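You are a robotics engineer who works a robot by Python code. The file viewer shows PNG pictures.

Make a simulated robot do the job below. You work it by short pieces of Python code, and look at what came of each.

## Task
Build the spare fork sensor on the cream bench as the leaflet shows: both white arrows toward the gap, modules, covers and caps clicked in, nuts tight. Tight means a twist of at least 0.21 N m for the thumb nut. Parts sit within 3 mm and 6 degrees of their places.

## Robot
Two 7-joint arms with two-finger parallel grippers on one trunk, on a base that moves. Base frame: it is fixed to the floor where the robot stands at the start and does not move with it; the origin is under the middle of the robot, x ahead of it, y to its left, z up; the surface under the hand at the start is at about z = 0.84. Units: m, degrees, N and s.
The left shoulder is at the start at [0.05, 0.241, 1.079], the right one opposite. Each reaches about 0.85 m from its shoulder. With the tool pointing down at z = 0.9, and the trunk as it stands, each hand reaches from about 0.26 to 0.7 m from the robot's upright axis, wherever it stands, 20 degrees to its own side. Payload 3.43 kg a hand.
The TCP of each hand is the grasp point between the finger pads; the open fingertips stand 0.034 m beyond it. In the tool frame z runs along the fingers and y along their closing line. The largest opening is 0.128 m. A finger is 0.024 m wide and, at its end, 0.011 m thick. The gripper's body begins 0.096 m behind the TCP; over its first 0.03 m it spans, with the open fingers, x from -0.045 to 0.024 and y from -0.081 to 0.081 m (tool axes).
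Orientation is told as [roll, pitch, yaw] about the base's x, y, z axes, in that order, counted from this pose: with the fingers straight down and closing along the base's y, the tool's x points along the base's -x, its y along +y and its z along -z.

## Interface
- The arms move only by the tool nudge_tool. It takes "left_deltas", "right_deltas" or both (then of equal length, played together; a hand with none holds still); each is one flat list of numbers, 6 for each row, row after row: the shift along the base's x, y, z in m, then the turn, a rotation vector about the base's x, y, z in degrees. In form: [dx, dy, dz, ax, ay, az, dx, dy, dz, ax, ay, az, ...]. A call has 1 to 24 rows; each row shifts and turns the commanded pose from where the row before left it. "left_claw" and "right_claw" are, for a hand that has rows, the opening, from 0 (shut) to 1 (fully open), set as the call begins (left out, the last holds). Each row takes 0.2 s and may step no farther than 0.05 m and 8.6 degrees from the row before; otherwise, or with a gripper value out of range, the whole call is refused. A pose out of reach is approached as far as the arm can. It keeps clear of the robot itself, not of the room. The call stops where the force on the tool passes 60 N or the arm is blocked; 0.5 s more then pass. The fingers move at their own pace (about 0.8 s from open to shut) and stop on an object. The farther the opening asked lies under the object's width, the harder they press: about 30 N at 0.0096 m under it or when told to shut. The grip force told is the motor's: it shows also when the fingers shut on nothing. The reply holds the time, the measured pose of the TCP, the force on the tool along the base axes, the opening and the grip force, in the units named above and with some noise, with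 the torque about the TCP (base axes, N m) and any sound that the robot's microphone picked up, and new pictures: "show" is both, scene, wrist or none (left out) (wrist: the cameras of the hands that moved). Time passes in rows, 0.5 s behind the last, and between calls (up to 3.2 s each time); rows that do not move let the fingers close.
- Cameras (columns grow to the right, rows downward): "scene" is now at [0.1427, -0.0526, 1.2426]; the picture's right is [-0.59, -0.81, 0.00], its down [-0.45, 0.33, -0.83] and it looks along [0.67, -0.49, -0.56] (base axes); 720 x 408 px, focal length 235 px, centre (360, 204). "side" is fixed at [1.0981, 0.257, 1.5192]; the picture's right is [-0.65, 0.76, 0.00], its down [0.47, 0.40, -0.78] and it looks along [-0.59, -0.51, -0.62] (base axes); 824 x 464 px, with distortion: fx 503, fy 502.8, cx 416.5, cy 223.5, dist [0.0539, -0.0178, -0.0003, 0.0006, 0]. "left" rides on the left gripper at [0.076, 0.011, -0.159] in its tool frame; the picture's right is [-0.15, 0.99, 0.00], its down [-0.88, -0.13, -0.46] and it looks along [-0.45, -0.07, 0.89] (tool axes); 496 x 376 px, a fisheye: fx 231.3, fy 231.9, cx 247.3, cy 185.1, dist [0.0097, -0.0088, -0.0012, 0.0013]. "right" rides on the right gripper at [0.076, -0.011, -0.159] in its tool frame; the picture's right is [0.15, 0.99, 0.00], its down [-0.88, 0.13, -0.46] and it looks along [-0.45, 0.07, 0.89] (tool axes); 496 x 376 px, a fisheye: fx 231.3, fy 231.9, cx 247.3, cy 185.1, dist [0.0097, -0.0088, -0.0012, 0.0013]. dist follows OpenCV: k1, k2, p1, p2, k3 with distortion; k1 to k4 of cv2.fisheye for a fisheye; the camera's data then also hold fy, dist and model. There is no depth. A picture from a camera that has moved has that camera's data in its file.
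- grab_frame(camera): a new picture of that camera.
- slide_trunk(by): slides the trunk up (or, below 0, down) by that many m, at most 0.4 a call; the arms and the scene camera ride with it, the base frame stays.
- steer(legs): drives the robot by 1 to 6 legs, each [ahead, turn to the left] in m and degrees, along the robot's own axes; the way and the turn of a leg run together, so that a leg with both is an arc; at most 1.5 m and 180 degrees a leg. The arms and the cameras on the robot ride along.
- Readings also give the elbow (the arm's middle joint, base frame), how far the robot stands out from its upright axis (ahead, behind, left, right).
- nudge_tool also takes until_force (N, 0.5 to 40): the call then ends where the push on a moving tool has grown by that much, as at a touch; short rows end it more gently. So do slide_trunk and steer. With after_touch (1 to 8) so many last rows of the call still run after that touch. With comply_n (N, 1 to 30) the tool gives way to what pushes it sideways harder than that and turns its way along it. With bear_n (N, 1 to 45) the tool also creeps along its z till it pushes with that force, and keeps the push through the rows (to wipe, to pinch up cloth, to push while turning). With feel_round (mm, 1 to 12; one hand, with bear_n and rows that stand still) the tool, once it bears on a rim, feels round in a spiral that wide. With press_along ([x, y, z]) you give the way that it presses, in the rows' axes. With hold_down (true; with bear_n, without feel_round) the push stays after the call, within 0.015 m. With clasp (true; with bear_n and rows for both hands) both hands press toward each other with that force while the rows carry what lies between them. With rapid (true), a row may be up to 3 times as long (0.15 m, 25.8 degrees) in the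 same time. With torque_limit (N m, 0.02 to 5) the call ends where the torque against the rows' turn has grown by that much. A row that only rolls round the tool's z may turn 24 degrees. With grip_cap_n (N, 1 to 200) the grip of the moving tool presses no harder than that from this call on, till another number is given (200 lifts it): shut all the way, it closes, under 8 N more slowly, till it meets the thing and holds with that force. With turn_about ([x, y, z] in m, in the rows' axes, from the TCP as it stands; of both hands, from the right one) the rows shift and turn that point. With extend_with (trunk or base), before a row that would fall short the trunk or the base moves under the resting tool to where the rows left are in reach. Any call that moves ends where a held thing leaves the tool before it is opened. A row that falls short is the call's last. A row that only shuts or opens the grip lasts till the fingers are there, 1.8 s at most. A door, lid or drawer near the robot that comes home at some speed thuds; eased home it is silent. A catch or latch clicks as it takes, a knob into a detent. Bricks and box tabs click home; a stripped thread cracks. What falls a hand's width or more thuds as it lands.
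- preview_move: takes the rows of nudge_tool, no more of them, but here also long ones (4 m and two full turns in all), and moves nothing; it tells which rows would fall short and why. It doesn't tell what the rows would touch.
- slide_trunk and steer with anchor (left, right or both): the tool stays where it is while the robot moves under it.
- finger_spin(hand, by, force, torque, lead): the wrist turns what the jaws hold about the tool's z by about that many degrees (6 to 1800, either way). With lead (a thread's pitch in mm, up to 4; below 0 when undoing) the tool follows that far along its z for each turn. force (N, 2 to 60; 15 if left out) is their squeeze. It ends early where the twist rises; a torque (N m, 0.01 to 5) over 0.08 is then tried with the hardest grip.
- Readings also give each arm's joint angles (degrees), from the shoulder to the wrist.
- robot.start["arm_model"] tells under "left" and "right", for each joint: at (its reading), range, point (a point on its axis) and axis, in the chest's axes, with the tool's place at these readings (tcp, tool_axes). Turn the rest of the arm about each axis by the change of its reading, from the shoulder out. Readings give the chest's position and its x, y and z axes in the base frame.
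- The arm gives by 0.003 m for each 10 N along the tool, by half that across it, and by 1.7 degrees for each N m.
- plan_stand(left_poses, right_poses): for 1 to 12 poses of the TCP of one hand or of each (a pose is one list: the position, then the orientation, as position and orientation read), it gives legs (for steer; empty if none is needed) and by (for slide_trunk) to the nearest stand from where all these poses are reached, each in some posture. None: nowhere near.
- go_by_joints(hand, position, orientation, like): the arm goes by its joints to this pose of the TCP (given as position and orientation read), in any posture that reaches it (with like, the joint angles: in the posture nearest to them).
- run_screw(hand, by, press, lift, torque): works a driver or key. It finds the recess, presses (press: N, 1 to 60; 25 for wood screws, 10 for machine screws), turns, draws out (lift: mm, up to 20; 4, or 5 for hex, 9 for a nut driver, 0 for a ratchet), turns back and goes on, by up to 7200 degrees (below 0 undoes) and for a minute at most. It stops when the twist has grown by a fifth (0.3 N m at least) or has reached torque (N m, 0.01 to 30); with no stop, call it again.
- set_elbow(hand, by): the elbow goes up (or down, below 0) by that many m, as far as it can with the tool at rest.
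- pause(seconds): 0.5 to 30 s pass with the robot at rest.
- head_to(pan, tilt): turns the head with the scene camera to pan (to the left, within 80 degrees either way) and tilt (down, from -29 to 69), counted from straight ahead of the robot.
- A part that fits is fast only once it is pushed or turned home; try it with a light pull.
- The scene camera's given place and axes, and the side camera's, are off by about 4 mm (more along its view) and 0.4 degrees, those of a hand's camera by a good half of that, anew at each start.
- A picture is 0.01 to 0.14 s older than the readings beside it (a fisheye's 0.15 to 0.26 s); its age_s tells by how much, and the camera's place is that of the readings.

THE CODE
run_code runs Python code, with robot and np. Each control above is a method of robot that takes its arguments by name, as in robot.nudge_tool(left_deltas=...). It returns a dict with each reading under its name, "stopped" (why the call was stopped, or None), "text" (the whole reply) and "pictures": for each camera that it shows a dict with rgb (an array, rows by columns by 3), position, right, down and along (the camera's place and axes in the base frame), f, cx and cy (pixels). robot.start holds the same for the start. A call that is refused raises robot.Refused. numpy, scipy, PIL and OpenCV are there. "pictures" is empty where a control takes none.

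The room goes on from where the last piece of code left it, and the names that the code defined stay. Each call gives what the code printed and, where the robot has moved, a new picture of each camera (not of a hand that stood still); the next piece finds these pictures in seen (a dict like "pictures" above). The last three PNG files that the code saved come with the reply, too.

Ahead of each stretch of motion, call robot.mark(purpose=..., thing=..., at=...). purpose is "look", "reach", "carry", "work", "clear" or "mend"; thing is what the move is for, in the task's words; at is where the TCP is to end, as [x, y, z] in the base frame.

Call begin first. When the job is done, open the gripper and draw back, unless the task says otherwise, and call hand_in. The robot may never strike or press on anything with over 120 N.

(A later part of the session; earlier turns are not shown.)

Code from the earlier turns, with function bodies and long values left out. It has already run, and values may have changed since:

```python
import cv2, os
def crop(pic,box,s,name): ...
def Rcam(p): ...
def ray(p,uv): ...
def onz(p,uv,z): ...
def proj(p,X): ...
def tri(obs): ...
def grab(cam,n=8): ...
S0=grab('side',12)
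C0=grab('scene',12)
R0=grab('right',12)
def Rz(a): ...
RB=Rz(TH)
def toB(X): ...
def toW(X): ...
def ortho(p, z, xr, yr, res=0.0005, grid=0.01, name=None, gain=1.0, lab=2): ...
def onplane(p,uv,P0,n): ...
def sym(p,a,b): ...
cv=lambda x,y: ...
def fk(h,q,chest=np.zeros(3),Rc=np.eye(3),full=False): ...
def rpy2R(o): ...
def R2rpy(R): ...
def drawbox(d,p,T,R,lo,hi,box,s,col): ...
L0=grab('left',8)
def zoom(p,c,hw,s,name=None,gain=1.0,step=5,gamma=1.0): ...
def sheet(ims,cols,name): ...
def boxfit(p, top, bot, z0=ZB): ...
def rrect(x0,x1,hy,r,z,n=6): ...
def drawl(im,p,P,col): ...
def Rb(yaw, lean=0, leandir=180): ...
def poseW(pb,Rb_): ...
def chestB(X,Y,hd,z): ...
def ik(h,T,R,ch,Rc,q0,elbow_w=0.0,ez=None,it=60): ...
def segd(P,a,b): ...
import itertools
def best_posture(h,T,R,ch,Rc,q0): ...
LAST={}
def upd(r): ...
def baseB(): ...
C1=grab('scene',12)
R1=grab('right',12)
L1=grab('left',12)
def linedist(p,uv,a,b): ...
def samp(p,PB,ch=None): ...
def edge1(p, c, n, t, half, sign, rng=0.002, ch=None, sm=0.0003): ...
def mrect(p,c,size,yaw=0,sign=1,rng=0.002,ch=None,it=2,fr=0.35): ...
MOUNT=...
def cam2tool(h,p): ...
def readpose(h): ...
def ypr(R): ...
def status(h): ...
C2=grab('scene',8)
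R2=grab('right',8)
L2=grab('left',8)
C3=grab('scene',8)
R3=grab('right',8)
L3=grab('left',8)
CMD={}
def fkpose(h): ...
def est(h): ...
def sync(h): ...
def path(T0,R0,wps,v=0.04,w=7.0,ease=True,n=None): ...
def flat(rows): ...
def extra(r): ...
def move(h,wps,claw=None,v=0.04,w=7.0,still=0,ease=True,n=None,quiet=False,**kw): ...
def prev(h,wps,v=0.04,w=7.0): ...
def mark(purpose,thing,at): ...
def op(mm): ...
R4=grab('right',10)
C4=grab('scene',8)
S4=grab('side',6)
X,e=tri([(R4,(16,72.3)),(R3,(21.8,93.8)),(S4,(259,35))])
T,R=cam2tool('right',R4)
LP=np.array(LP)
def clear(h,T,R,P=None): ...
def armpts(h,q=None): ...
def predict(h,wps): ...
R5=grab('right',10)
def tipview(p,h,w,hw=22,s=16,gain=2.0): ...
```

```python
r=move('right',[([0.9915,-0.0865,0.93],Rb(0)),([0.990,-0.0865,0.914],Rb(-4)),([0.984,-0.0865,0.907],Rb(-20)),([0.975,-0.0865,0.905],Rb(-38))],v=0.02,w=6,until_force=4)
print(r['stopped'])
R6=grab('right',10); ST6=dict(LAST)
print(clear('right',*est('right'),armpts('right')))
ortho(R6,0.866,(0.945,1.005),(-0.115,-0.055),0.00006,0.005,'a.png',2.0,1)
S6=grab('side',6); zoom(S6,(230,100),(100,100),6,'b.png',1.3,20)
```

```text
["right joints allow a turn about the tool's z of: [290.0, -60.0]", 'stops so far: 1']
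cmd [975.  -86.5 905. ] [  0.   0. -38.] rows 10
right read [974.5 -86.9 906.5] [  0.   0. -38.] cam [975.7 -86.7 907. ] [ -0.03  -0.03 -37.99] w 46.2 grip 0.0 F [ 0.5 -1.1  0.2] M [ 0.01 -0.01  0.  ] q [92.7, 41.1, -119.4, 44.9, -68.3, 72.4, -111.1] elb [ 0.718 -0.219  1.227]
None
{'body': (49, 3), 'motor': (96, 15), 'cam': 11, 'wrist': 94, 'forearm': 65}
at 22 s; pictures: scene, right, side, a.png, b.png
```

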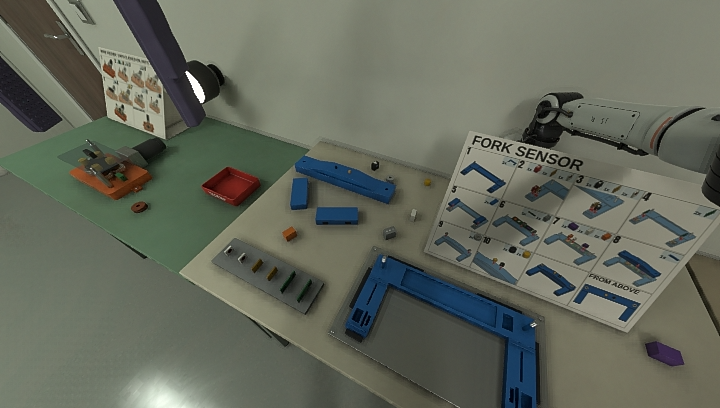

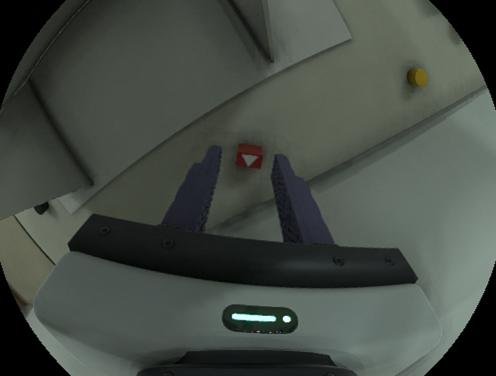

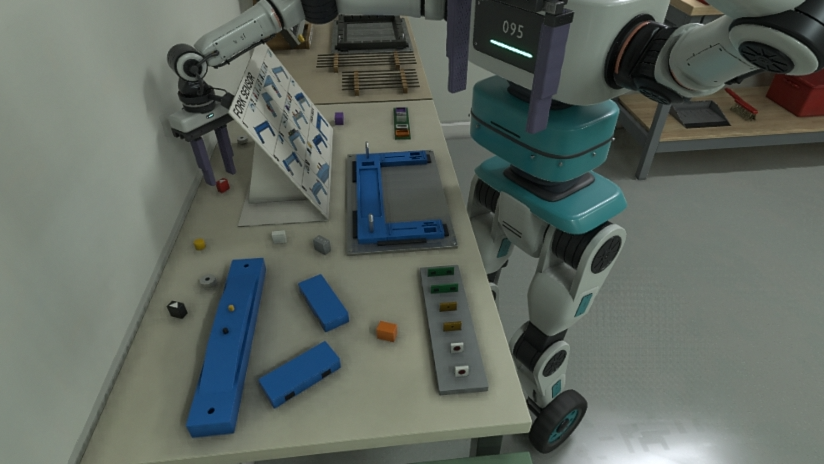

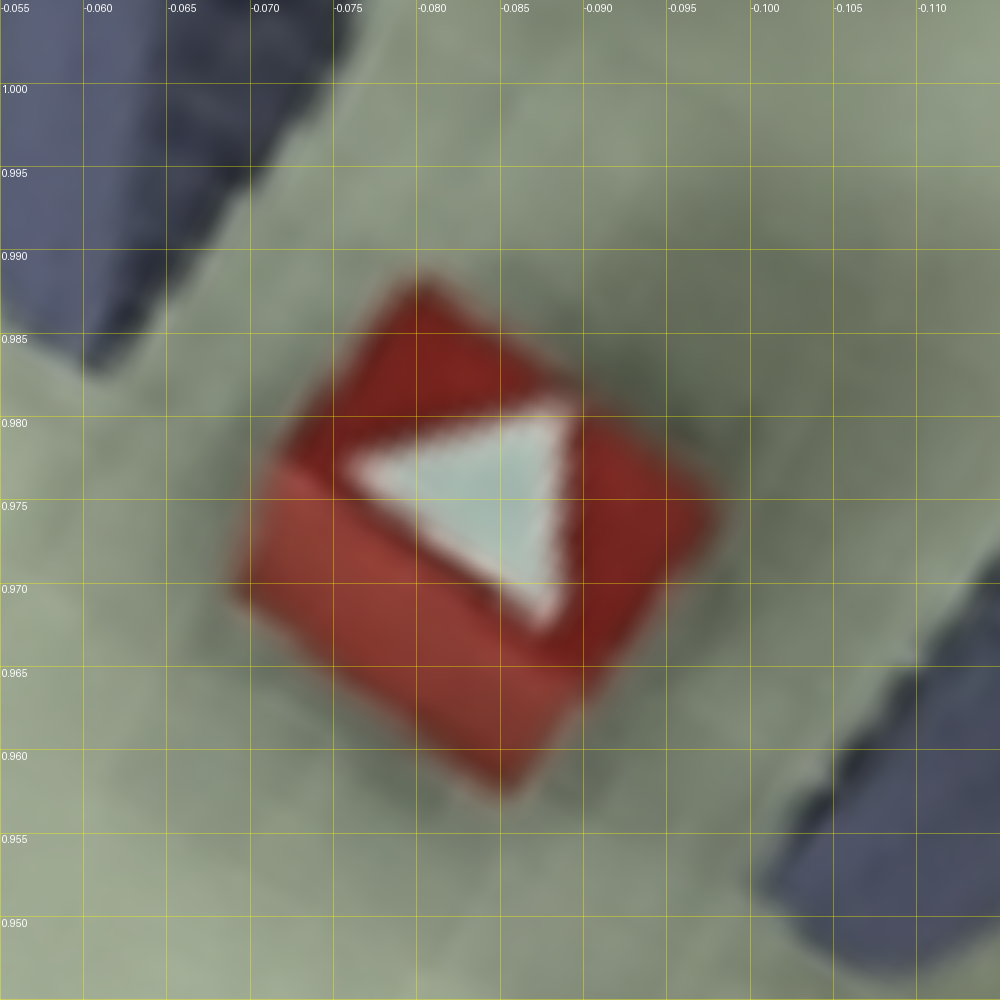

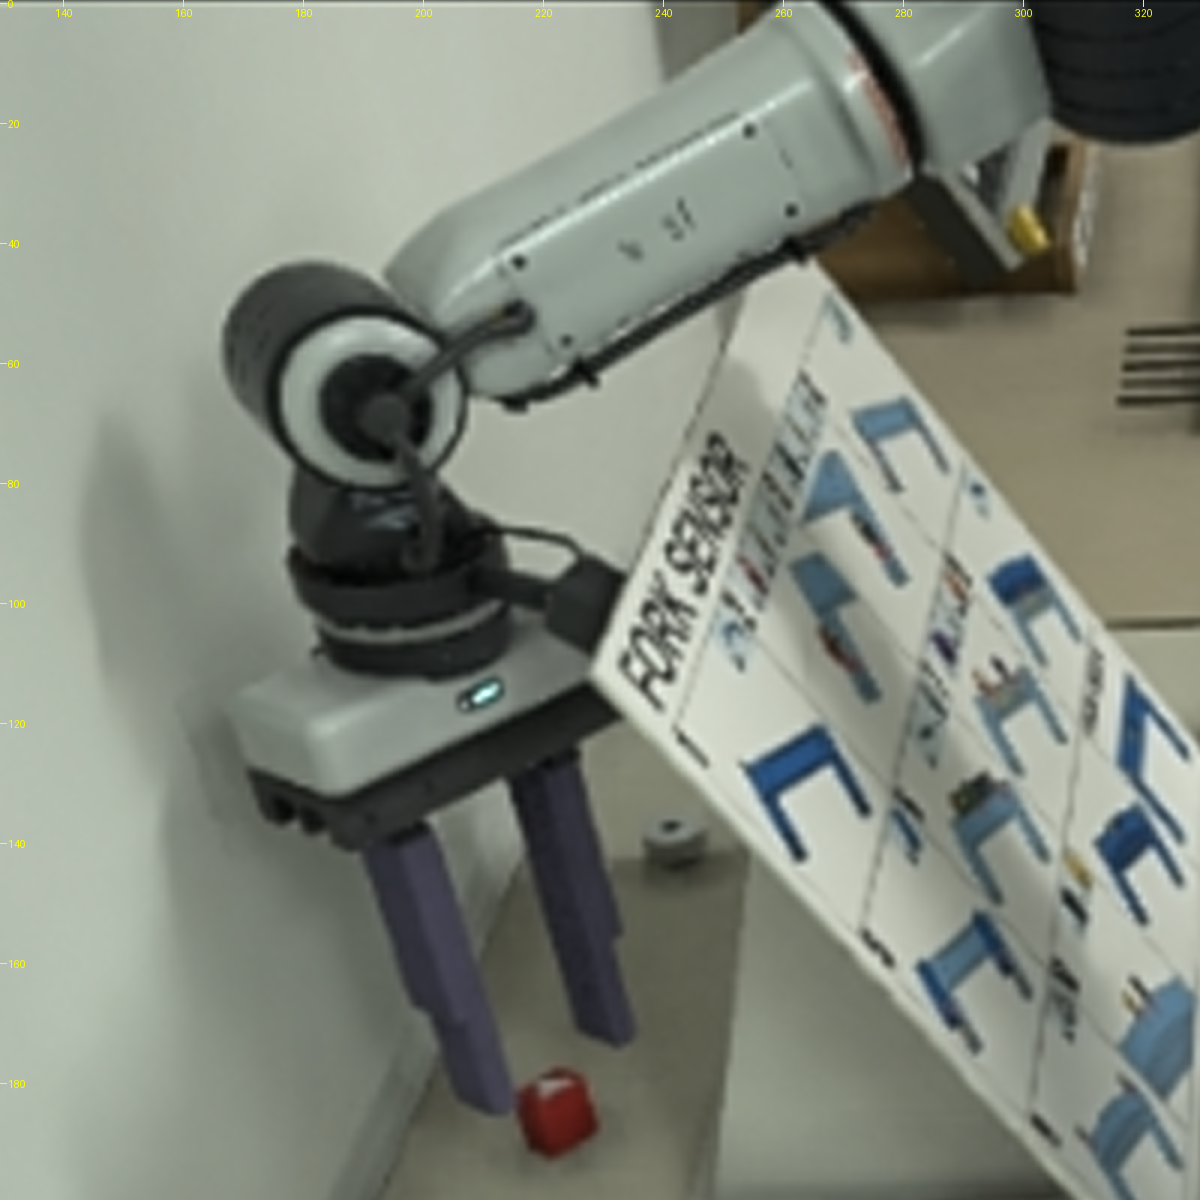

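```python
r=move('right',[([0.9759,-0.0853,0.8875],Rb(-38.5))],v=0.008,until_force=4); print(r['stopped'])
R7=grab('right',10)
def grip(h,mm,rows=1,**kw):
    r=upd(robot.nudge_tool(**{h+'_deltas':[0.]*6*rows,h+'_claw':op(mm)},**kw))
    if extra(r): print(extra(r))
    if r['stopped']: print('STOP',r['stopped'])
    status(h); return r
r=grip('right',0)
R8=grab('right',10); print(clear('right',*est('right'),armpts('right')))
sheet([zoom(p,(247,158),40,9,gain=2) for p in(R7,R8)],2,'a.png')
```

```text
["right joints allow a turn about the tool's z of: [290.0, -60.0]", 'stops so far: 1']
cmd [975.9 -85.3 887.5] [  0.    0.  -38.5] rows 4
right read [975.5 -85.  887.8] [  0.    0.  -38.3] cam [976.7 -83.5 888.8] [  0.12  -0.05 -38.42] w 46.2 grip 0.0 F [-0.1  0.2 -0.7] M [-0.02 -0.01  0.02] q [90.2, 40.0, -118.9, 43.0, -68.0, 71.0, -111.4] elb [ 0.719 -0.212  1.214]
None
["right joints allow a turn about the tool's z of: [290.0, -60.0]", 'stops so far: 1']
right read [975.4 -85.  887.7] [  0.    0.  -38.3] cam [976.6 -83.4 888.7] [  0.11  -0.07 -38.4 ] w 23.1 grip 30.3 F [-0.7 -0.3  0.1] M [ 0.03 -0.01 -0.02] q [90.2, 40.0, -119.0, 43.0, -68.0, 71.0, -111.4] elb [ 0.719 -0.212  1.214]
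{'body': (58, 2), 'motor': (106, 14), 'cam': 21, 'wrist': 95, 'forearm': 50}
at 25 s; pictures: scene, right, side, a.png
```

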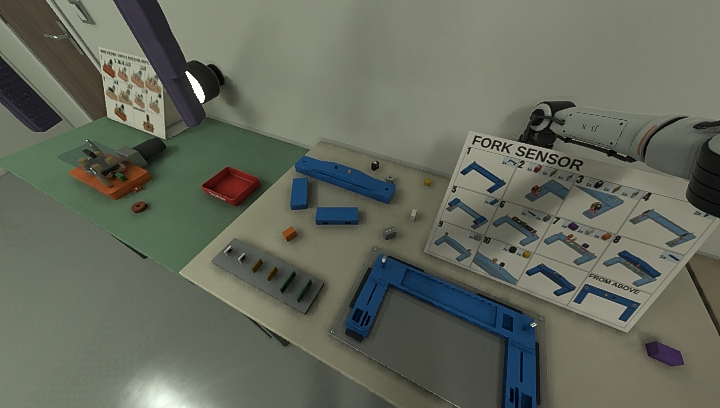

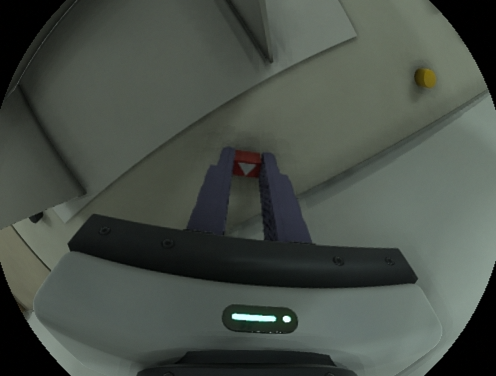

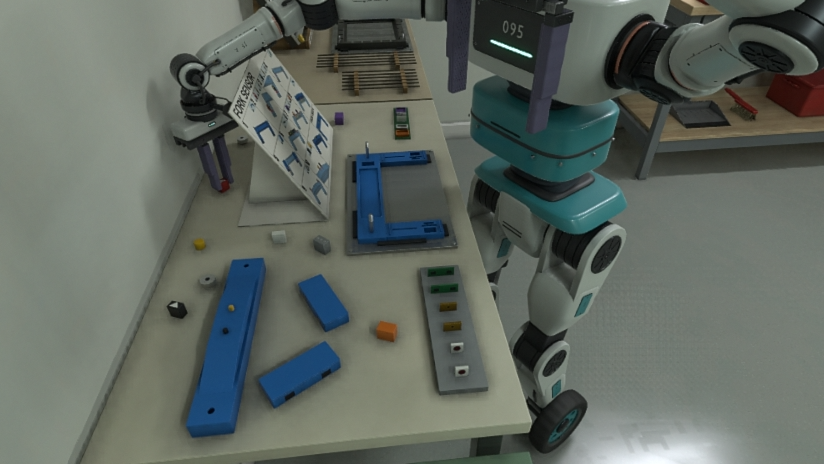

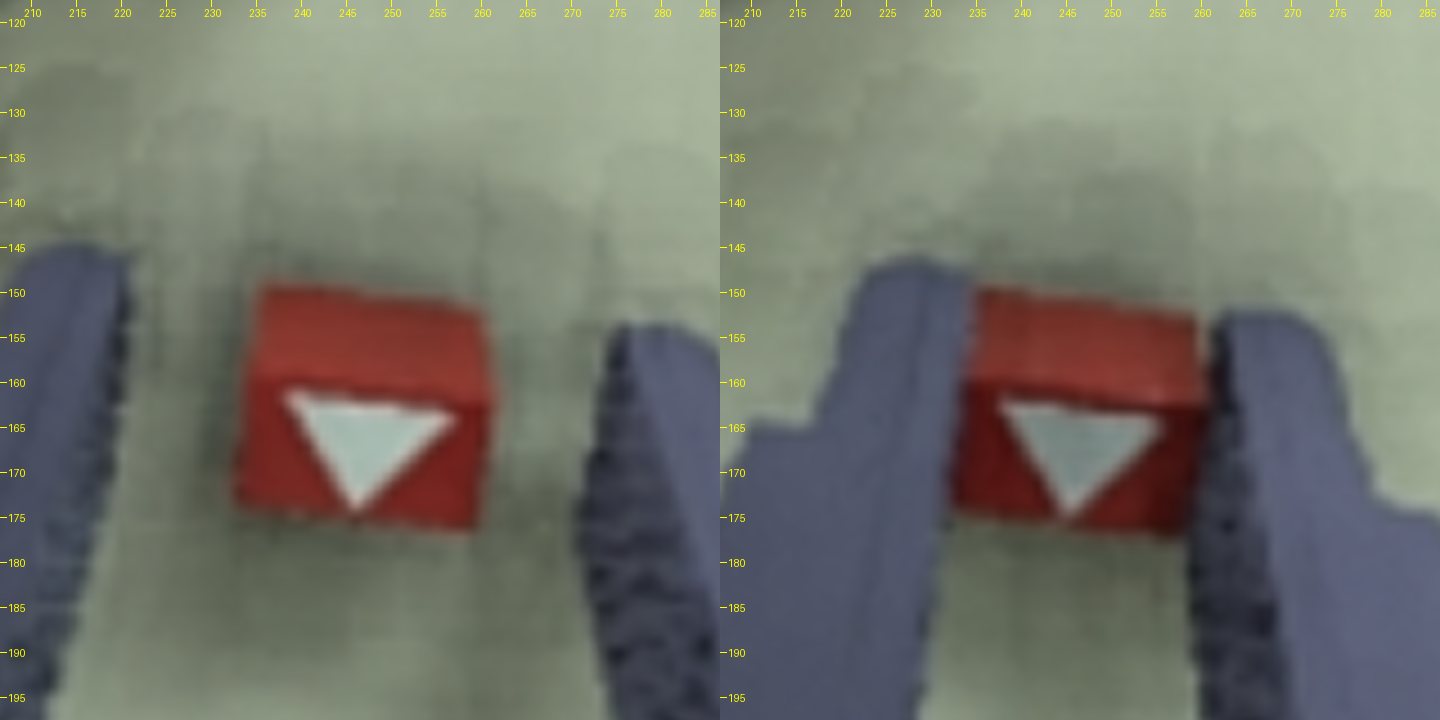

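```python
mark('carry','red module',[0.514,0.138,0.90])
r=move('right',[([0.9757,-0.0858,0.902],Rb(-37)),([0.984,-0.0865,0.905],Rb(-20)),([0.990,-0.0865,0.912],Rb(-4)),([0.9915,-0.0865,0.928],Rb(0)),([0.9915,-0.0865,0.965],Rb(0))],v=0.012,w=6.5,quiet=True); print(r['stopped'])
wp=[([0.988,-0.086,1.06],Rb(0)),([0.955,-0.08,1.165],Rb(0)),([0.87,-0.05,1.195],Rb(-10)),([0.74,0.02,1.16],Rb(-40)),([0.56,0.12,1.05],Rb(-82)),([0.514,0.138,0.98],Rb(-90))]
prev('right',wp+[([0.514,0.138,0.895],Rb(-90))])
rows,pq=path(*CMD['right'],wp,0.045,7.5)
for T,R in pq[:14]: 
    tip=T+R[:,2]*0.05; print(T.round(3),clear('right',T,R),round(1000*segd(LP,T-R[:,2]*.1,tip)))
```

```text
["right joints allow a turn about the tool's z of: [330.0, -20.0]", 'stops so far: 1']
None
every row is in reach
[ 0.991 -0.086  0.991] {'body': (86, 23), 'motor': (110, 2), 'cam': 45, 'wrist': 120} 111
[ 0.99  -0.086  1.034] {'body': (88, 24), 'motor': (111, 3), 'cam': 85, 'wrist': 141} 109
[ 0.986 -0.086  1.077] {'body': (106, 28), 'motor': (125, 7), 'cam': 126, 'wrist': 169} 105
[ 0.975 -0.084  1.125] {'body': (135, 39), 'motor': (149, 18), 'cam': 173, 'wrist': 203} 94
[ 0.958 -0.081  1.161] {'body': (161, 56), 'motor': (171, 35), 'cam': 209, 'wrist': 230} 78
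[ 0.928 -0.072  1.181] {'body': (173, 81), 'motor': (178, 63), 'cam': 233, 'wrist': 241} 54
[ 0.884 -0.056  1.194] {'body': (185, 120), 'motor': (185, 106), 'cam': 256, 'wrist': 249} 39
[ 0.849 -0.04   1.194] {'body': (185, 149), 'motor': (185, 141), 'cam': 269, 'wrist': 251} 50
[ 0.817 -0.024  1.188] {'body': (179, 174), 'motor': (179, 172), 'cam': 277, 'wrist': 251} 72
[ 0.787 -0.007  1.178] {'body': (174, 198), 'motor': (175, 202), 'cam': 281, 'wrist': 251} 93
[0.757 0.01  1.166] {'body': (170, 222), 'motor': (175, 233), 'cam': 287, 'wrist': 254} 113
[0.726 0.028 1.155] {'body': (172, 249), 'motor': (182, 265), 'cam': 294, 'wrist': 261} 134
[0.694 0.046 1.141] {'body': (179, 277), 'motor': (194, 300), 'cam': 305, 'wrist': 271} 155
[0.662 0.065 1.124] {'body': (190, 307), 'motor': (212, 335), 'cam': 318, 'wrist': 283} 174
at 28 s; pictures: scene, right, side
```

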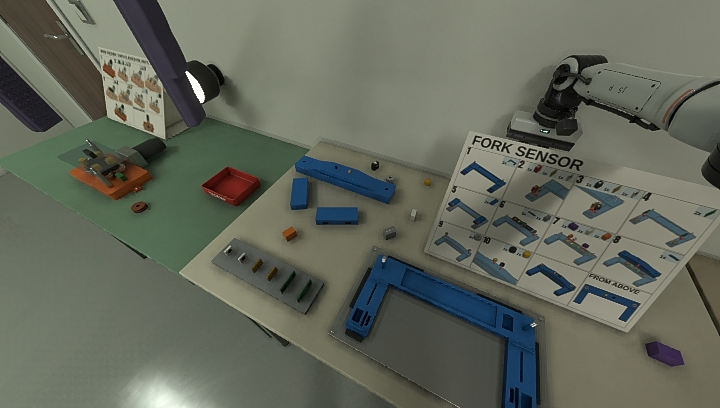

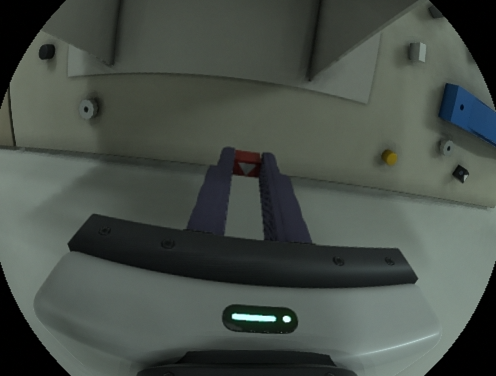

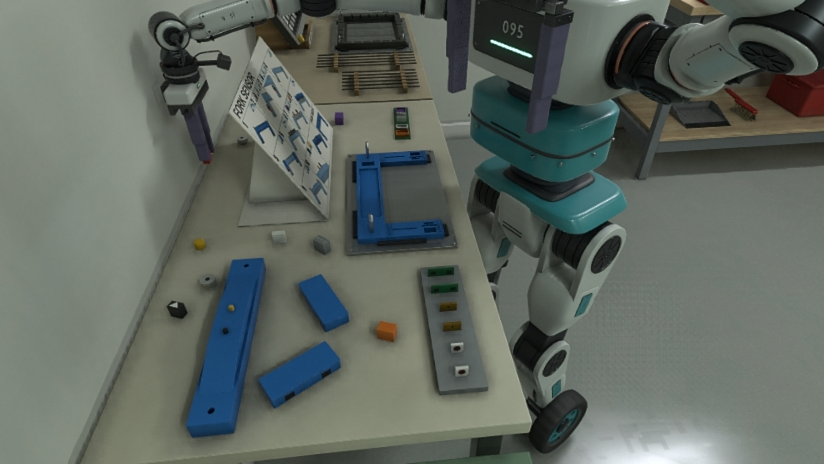

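```python
wp[-1]=([0.514,0.128,0.965],Rb(-90)); wp[-2]=([0.56,0.11,1.05],Rb(-82))
r=move('right',wp,v=0.045,w=7.5,still=1); print(r['stopped'])
R9=grab('right',12); ST9=dict(LAST)
zoom(R9,(248,140),(170,110),4,'a.png',1.6,20)
ortho(R9,0.863,(0.48,0.67),(0.07,0.19),0.00016,0.01,'b.png',1.8)
```

```text
["right joints allow a turn about the tool's z of: [160.0, -210.0]", 'stops so far: 1']
cmd [514. 128. 965.] [  0.   0. -90.] rows 21
right read [514.4 127.  968. ] [ -0.2   0.3 -90. ] cam [514.3 128.2 968.8] [ -0.22   0.23 -90.08] w 23.1 grip 30.4 F [ 0.8  1.  -0.4] M [ 0.    0.   -0.05] q [127.8, 5.7, -126.4, 123.2, -67.4, 46.4, 36.8] elb [ 0.634 -0.064  1.404]
None
at 32 s; pictures: scene, right, side, a.png, b.png
```

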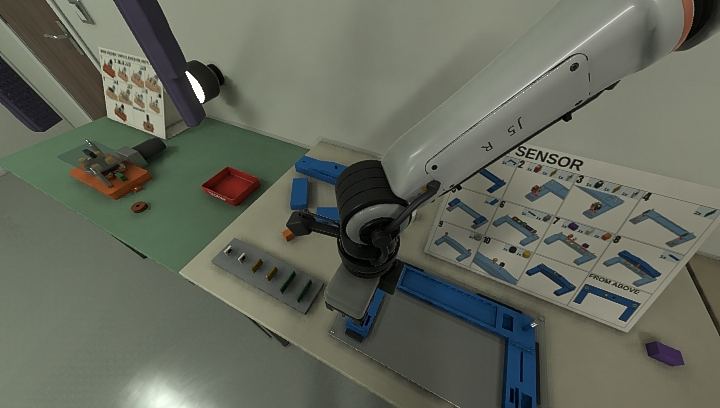

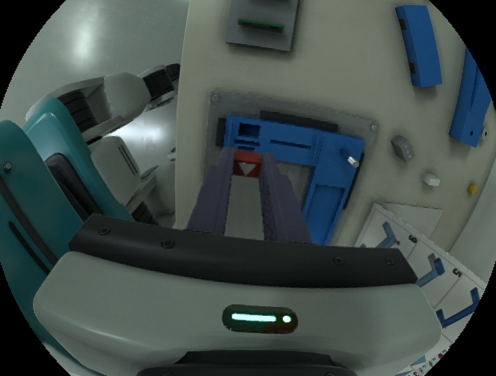

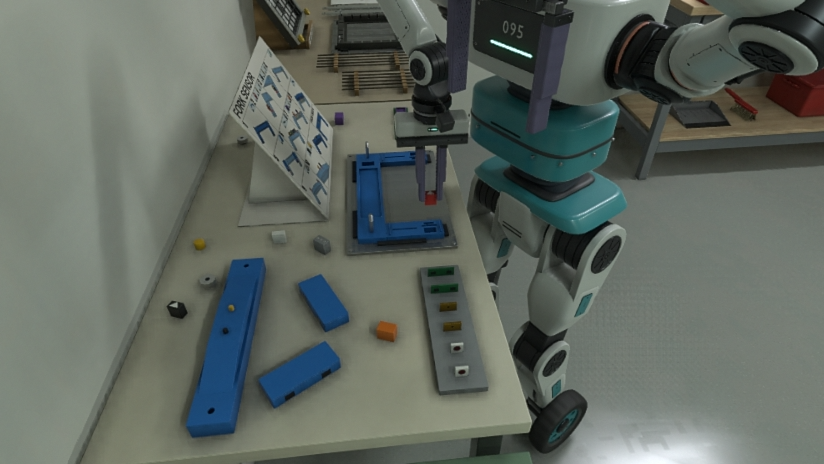

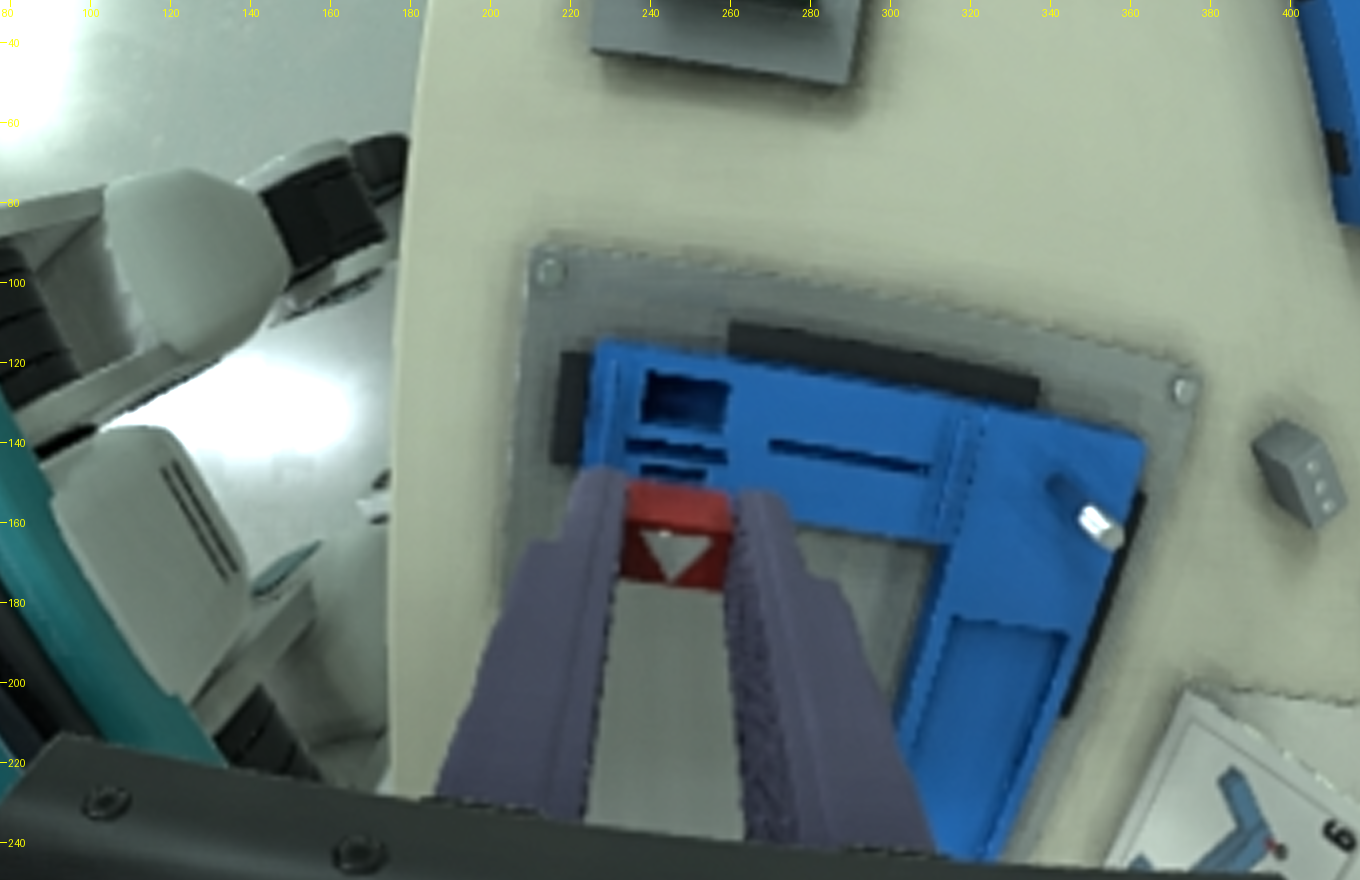

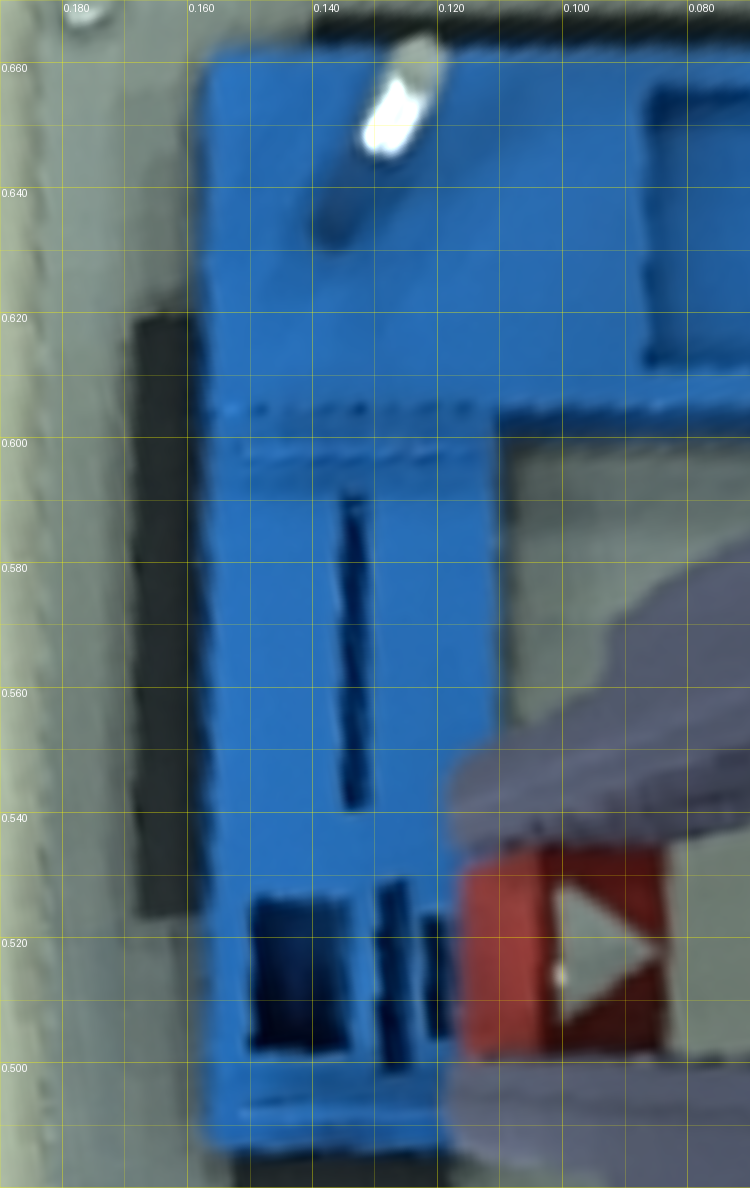

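```python
VIEWS={'C0':(C0,'scene',0),'S0':(S0,'side',-1),'R0':(R0,'right',0),'L0':(L0,'left',0),'C1':(C1,'scene',1),'L1':(L1,'left',1),'R1':(R1,'right',1),
       'C2':(C2,'scene',1),'R2':(R2,'right',1),'L2':(L2,'left',1),'C3':(C3,'scene',2),'R3':(R3,'right',2),'L3':(L3,'left',2),'R4':(R4,'right',2),'R5':(R5,'right',2),'R6':(R6,'right',2),'R7':(R7,'right',2),'R9':(R9,'right',2)}
FL={'pk':((0.5145,0.1545),(.025,.016)),'br':((0.5145,0.1397),(.031,.0048)),'le':((0.5145,0.1317),(.021,.0058)),'gr':((0.5665,0.1457),(.051,.004))}
FY0=-0.0125
FEAT={}
for k,(c,s) in FL.items():
    FEAT[k+'L']=((c[0],FY0+c[1]),s); FEAT[k+'R']=((c[0],FY0-c[1]),s)
FEAT['gy']=((0.6345,FY0-0.1198),(.031,.019))
def coarse(p,keys,z=0.863,rng=0.012):
    res=0.0005; cs=np.array([FEAT[k][0] for k in keys]); ss=np.array([FEAT[k][1] for k in keys])
    lo=(cs-ss/2).min(0)-0.004;hi=(cs+ss/2).max(0)+0.004
    xs=np.arange(lo[0],hi[0],res);ys=np.arange(lo[1],hi[1],res);XX,YY=np.meshgrid(xs,ys,indexing='ij')
    t=np.ones_like(XX)
    for c,s in zip(cs,ss): t[(abs(XX-c[0])<s[0]/2)&(abs(YY-c[1])<s[1]/2)]=0
    n=int(rng/res); xs2=lo[0]+np.arange(-n,len(xs)+n)*res; ys2=lo[1]+np.arange(-n,len(ys)+n)*res; X2,Y2=np.meshgrid(xs2,ys2,indexing='ij')
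    G=samp(p,np.stack([X2,Y2,np.full_like(X2,z)],-1),[0,0,1.])
    m=cv2.matchTemplate(G.astype(np.float32),cv2.GaussianBlur(t.astype(np.float32),(0,0),1.5),cv2.TM_CCOEFF_NORMED); i=np.unravel_index(m.argmax(),m.shape)
    return (np.array(i)-n)*res,m.max()
OBS=[]
def forkobs(vn,sides='LR',skip=(),z=0.863,verbose=True):
    p=VIEWS[vn][0]
    for sd in sides:
        keys=[k+sd for k in FL if k+sd not in skip]
        o,q=coarse(p,keys,z); out=[]
        if q<0.6: print(vn,sd,'no match',q); continue
        for k in keys+(['gy'] if sd=='R' and 'gy' not in skip else []):
            c,sz=FEAT[k]; c2,s2,qq=mrect(p,[c[0]+o[0],c[1]+o[1],z],sz,it=3,rng=0.0015,ch=[0,.3,.7])
            ok=qq>3 and abs(s2-sz).max()<0.0022
            if ok: OBS.append((vn,k,proj(p,toW(c2)),0.2))
            out.append('%s %.1f %.1f%s'%(k,c2[0]*1e3,c2[1]*1e3,'' if ok else '(x)'))
        if verbose: print(vn,sd,round(q,2),out)
for vn in('C0','S0','L0','C1','L1','R1','C2','R2','L2','C3','R3','L3'): forkobs(vn)
forkobs('R0',skip=('grL',)); forkobs('R9','L',skip=('leL',))
sheet(tipview(L1,'left',0.128)+tipview(R3,'right',0.128,gain=1.4),2,'a.png')
sheet([zoom(p,proj(p,toW(X)),14,12,gain=1.6) for p in(R4,R5,R6,R7) for X in([0.976,-0.086,0.866],[0.98,0.118,0.856],[0.97,-0.311,0.856],[0.9175,0.061,0.843])],4,'b.png')
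```

```text
C0 L 0.94 ['pkL 510.4 142.7', 'brL 511.3 127.3', 'leL 511.1 119.3', 'grL 562.2 133.8']
C0 R 0.95 ['pkR 509.4 -166.6', 'brR 509.0 -151.9', 'leR 509.0 -143.9', 'grR 560.6 -157.4', 'gy 628.9 -130.8']
S0 L 0.86 ['pkL 510.9 140.1', 'brL 510.5 124.9', 'leL 510.7 116.4', 'grL 562.7 131.3']
S0 R 0.81 ['pkR 512.5 -171.2', 'brR 512.2 -154.8(x)', 'leR 512.3 -147.3(x)', 'grR 564.3 -160.3', 'gy 632.6 -133.1']
L0 L 0.84 ['pkL 514.3 137.2', 'brL 514.8 122.3', 'leL 514.7 114.1', 'grL 565.3 128.2(x)']
L0 R 0.76 ['pkR 517.3 -172.3', 'brR 516.1 -154.5(x)', 'leR 517.5 -151.6(x)', 'grR 567.4 -162.3(x)', 'gy 636.3 -137.5']
C1 L 0.93 ['pkL 512.2 143.8', 'brL 512.2 128.6', 'leL 512.2 120.6', 'grL 564.6 135.0']
C1 R 0.92 ['pkR 512.2 -167.9', 'brR 512.2 -153.0', 'leR 512.0 -145.1', 'grR 564.3 -158.9', 'gy 632.7 -132.7']
L1 L 0.9 ['pkL 515.5 135.5', 'brL 516.0 120.6', 'leL 515.7 112.4', 'grL 567.5 126.5']
L1 R 0.81 ['pkR 517.9 -173.6', 'brR 517.7 -158.8', 'leR 517.4 -150.3', 'grR 569.0 -164.3', 'gy 636.4 -137.9']
R1 L 0.93 ['pkL 514.4 135.2', 'brL 514.6 120.6', 'leL 514.1 112.2', 'grL 565.7 126.5']
R1 R 0.9 ['pkR 516.4 -172.6', 'brR 516.7 -157.7', 'leR 516.6 -149.6', 'grR 568.1 -163.3', 'gy 634.9 -137.2']
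C2 L 0.95 ['pkL 512.3 145.3', 'brL 512.1 130.2', 'leL 512.4 122.0', 'grL 564.9 136.4']
C2 R 0.95 ['pkR 512.6 -166.0', 'brR 512.6 -151.1', 'leR 512.6 -143.1', 'grR 565.0 -157.0', 'gy 633.1 -130.6']
R2 L 0.91 ['pkL 512.5 135.6', 'brL 512.2 120.9', 'leL 512.8 112.4', 'grL 563.4 126.8']
R2 R 0.92 ['pkR 514.5 -173.2', 'brR 514.8 -158.6', 'leR 513.6 -150.1', 'grR 566.5 -164.1', 'gy 633.2 -138.1']
L2 L 0.9 ['pkL 514.4 134.9', 'brL 514.1 119.7', 'leL 514.0 111.6', 'grL 566.1 125.8(x)']
L2 R 0.86 ['pkR 516.2 -174.8', 'brR 516.9 -159.9', 'leR 516.7 -151.6', 'grR 568.8 -165.4(x)', 'gy 635.3 -138.9']
C3 L 0.95 ['pkL 508.9 142.0', 'brL 508.6 126.9', 'leL 508.5 118.9', 'grL 561.4 133.1']
C3 R 0.87 ['pkR 508.2 -167.7(x)', 'brR 508.2 -152.9(x)', 'leR 509.0 -145.2', 'grR 560.6 -158.5', 'gy 628.6 -132.1']
R3 L 0.92 ['pkL 514.3 133.5', 'brL 514.7 118.4', 'leL 514.3 110.3', 'grL 566.3 124.7']
R3 R 0.76 ['pkR 517.1 -176.4', 'brR 517.4 -160.4(x)', 'leR 516.0 -151.8', 'grR 567.9 -165.9', 'gy 635.3 -139.5']
L3 L 0.85 ['pkL 515.4 136.2', 'brL 515.4 120.9', 'leL 515.5 112.7', 'grL 566.9 126.9(x)']
L3 R 0.79 ['pkR 517.7 -173.9', 'brR 518.0 -158.8(x)', 'leR 517.7 -150.6(x)', 'grR 568.7 -164.5(x)', 'gy 636.9 -138.0']
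R0 L 0.93 ['pkL 514.7 136.2', 'brL 515.4 121.2', 'leL 515.3 113.0']
R0 R 0.95 ['pkR 517.6 -172.8', 'brR 517.7 -158.2', 'leR 517.0 -149.9', 'grR 569.5 -163.7', 'gy 637.0 -136.9']
R9 L 0.92 ['pkL 513.9 141.8', 'brL 513.6 127.0', 'grL 565.6 133.3']
at 32 s; pictures: a.png, b.png
```

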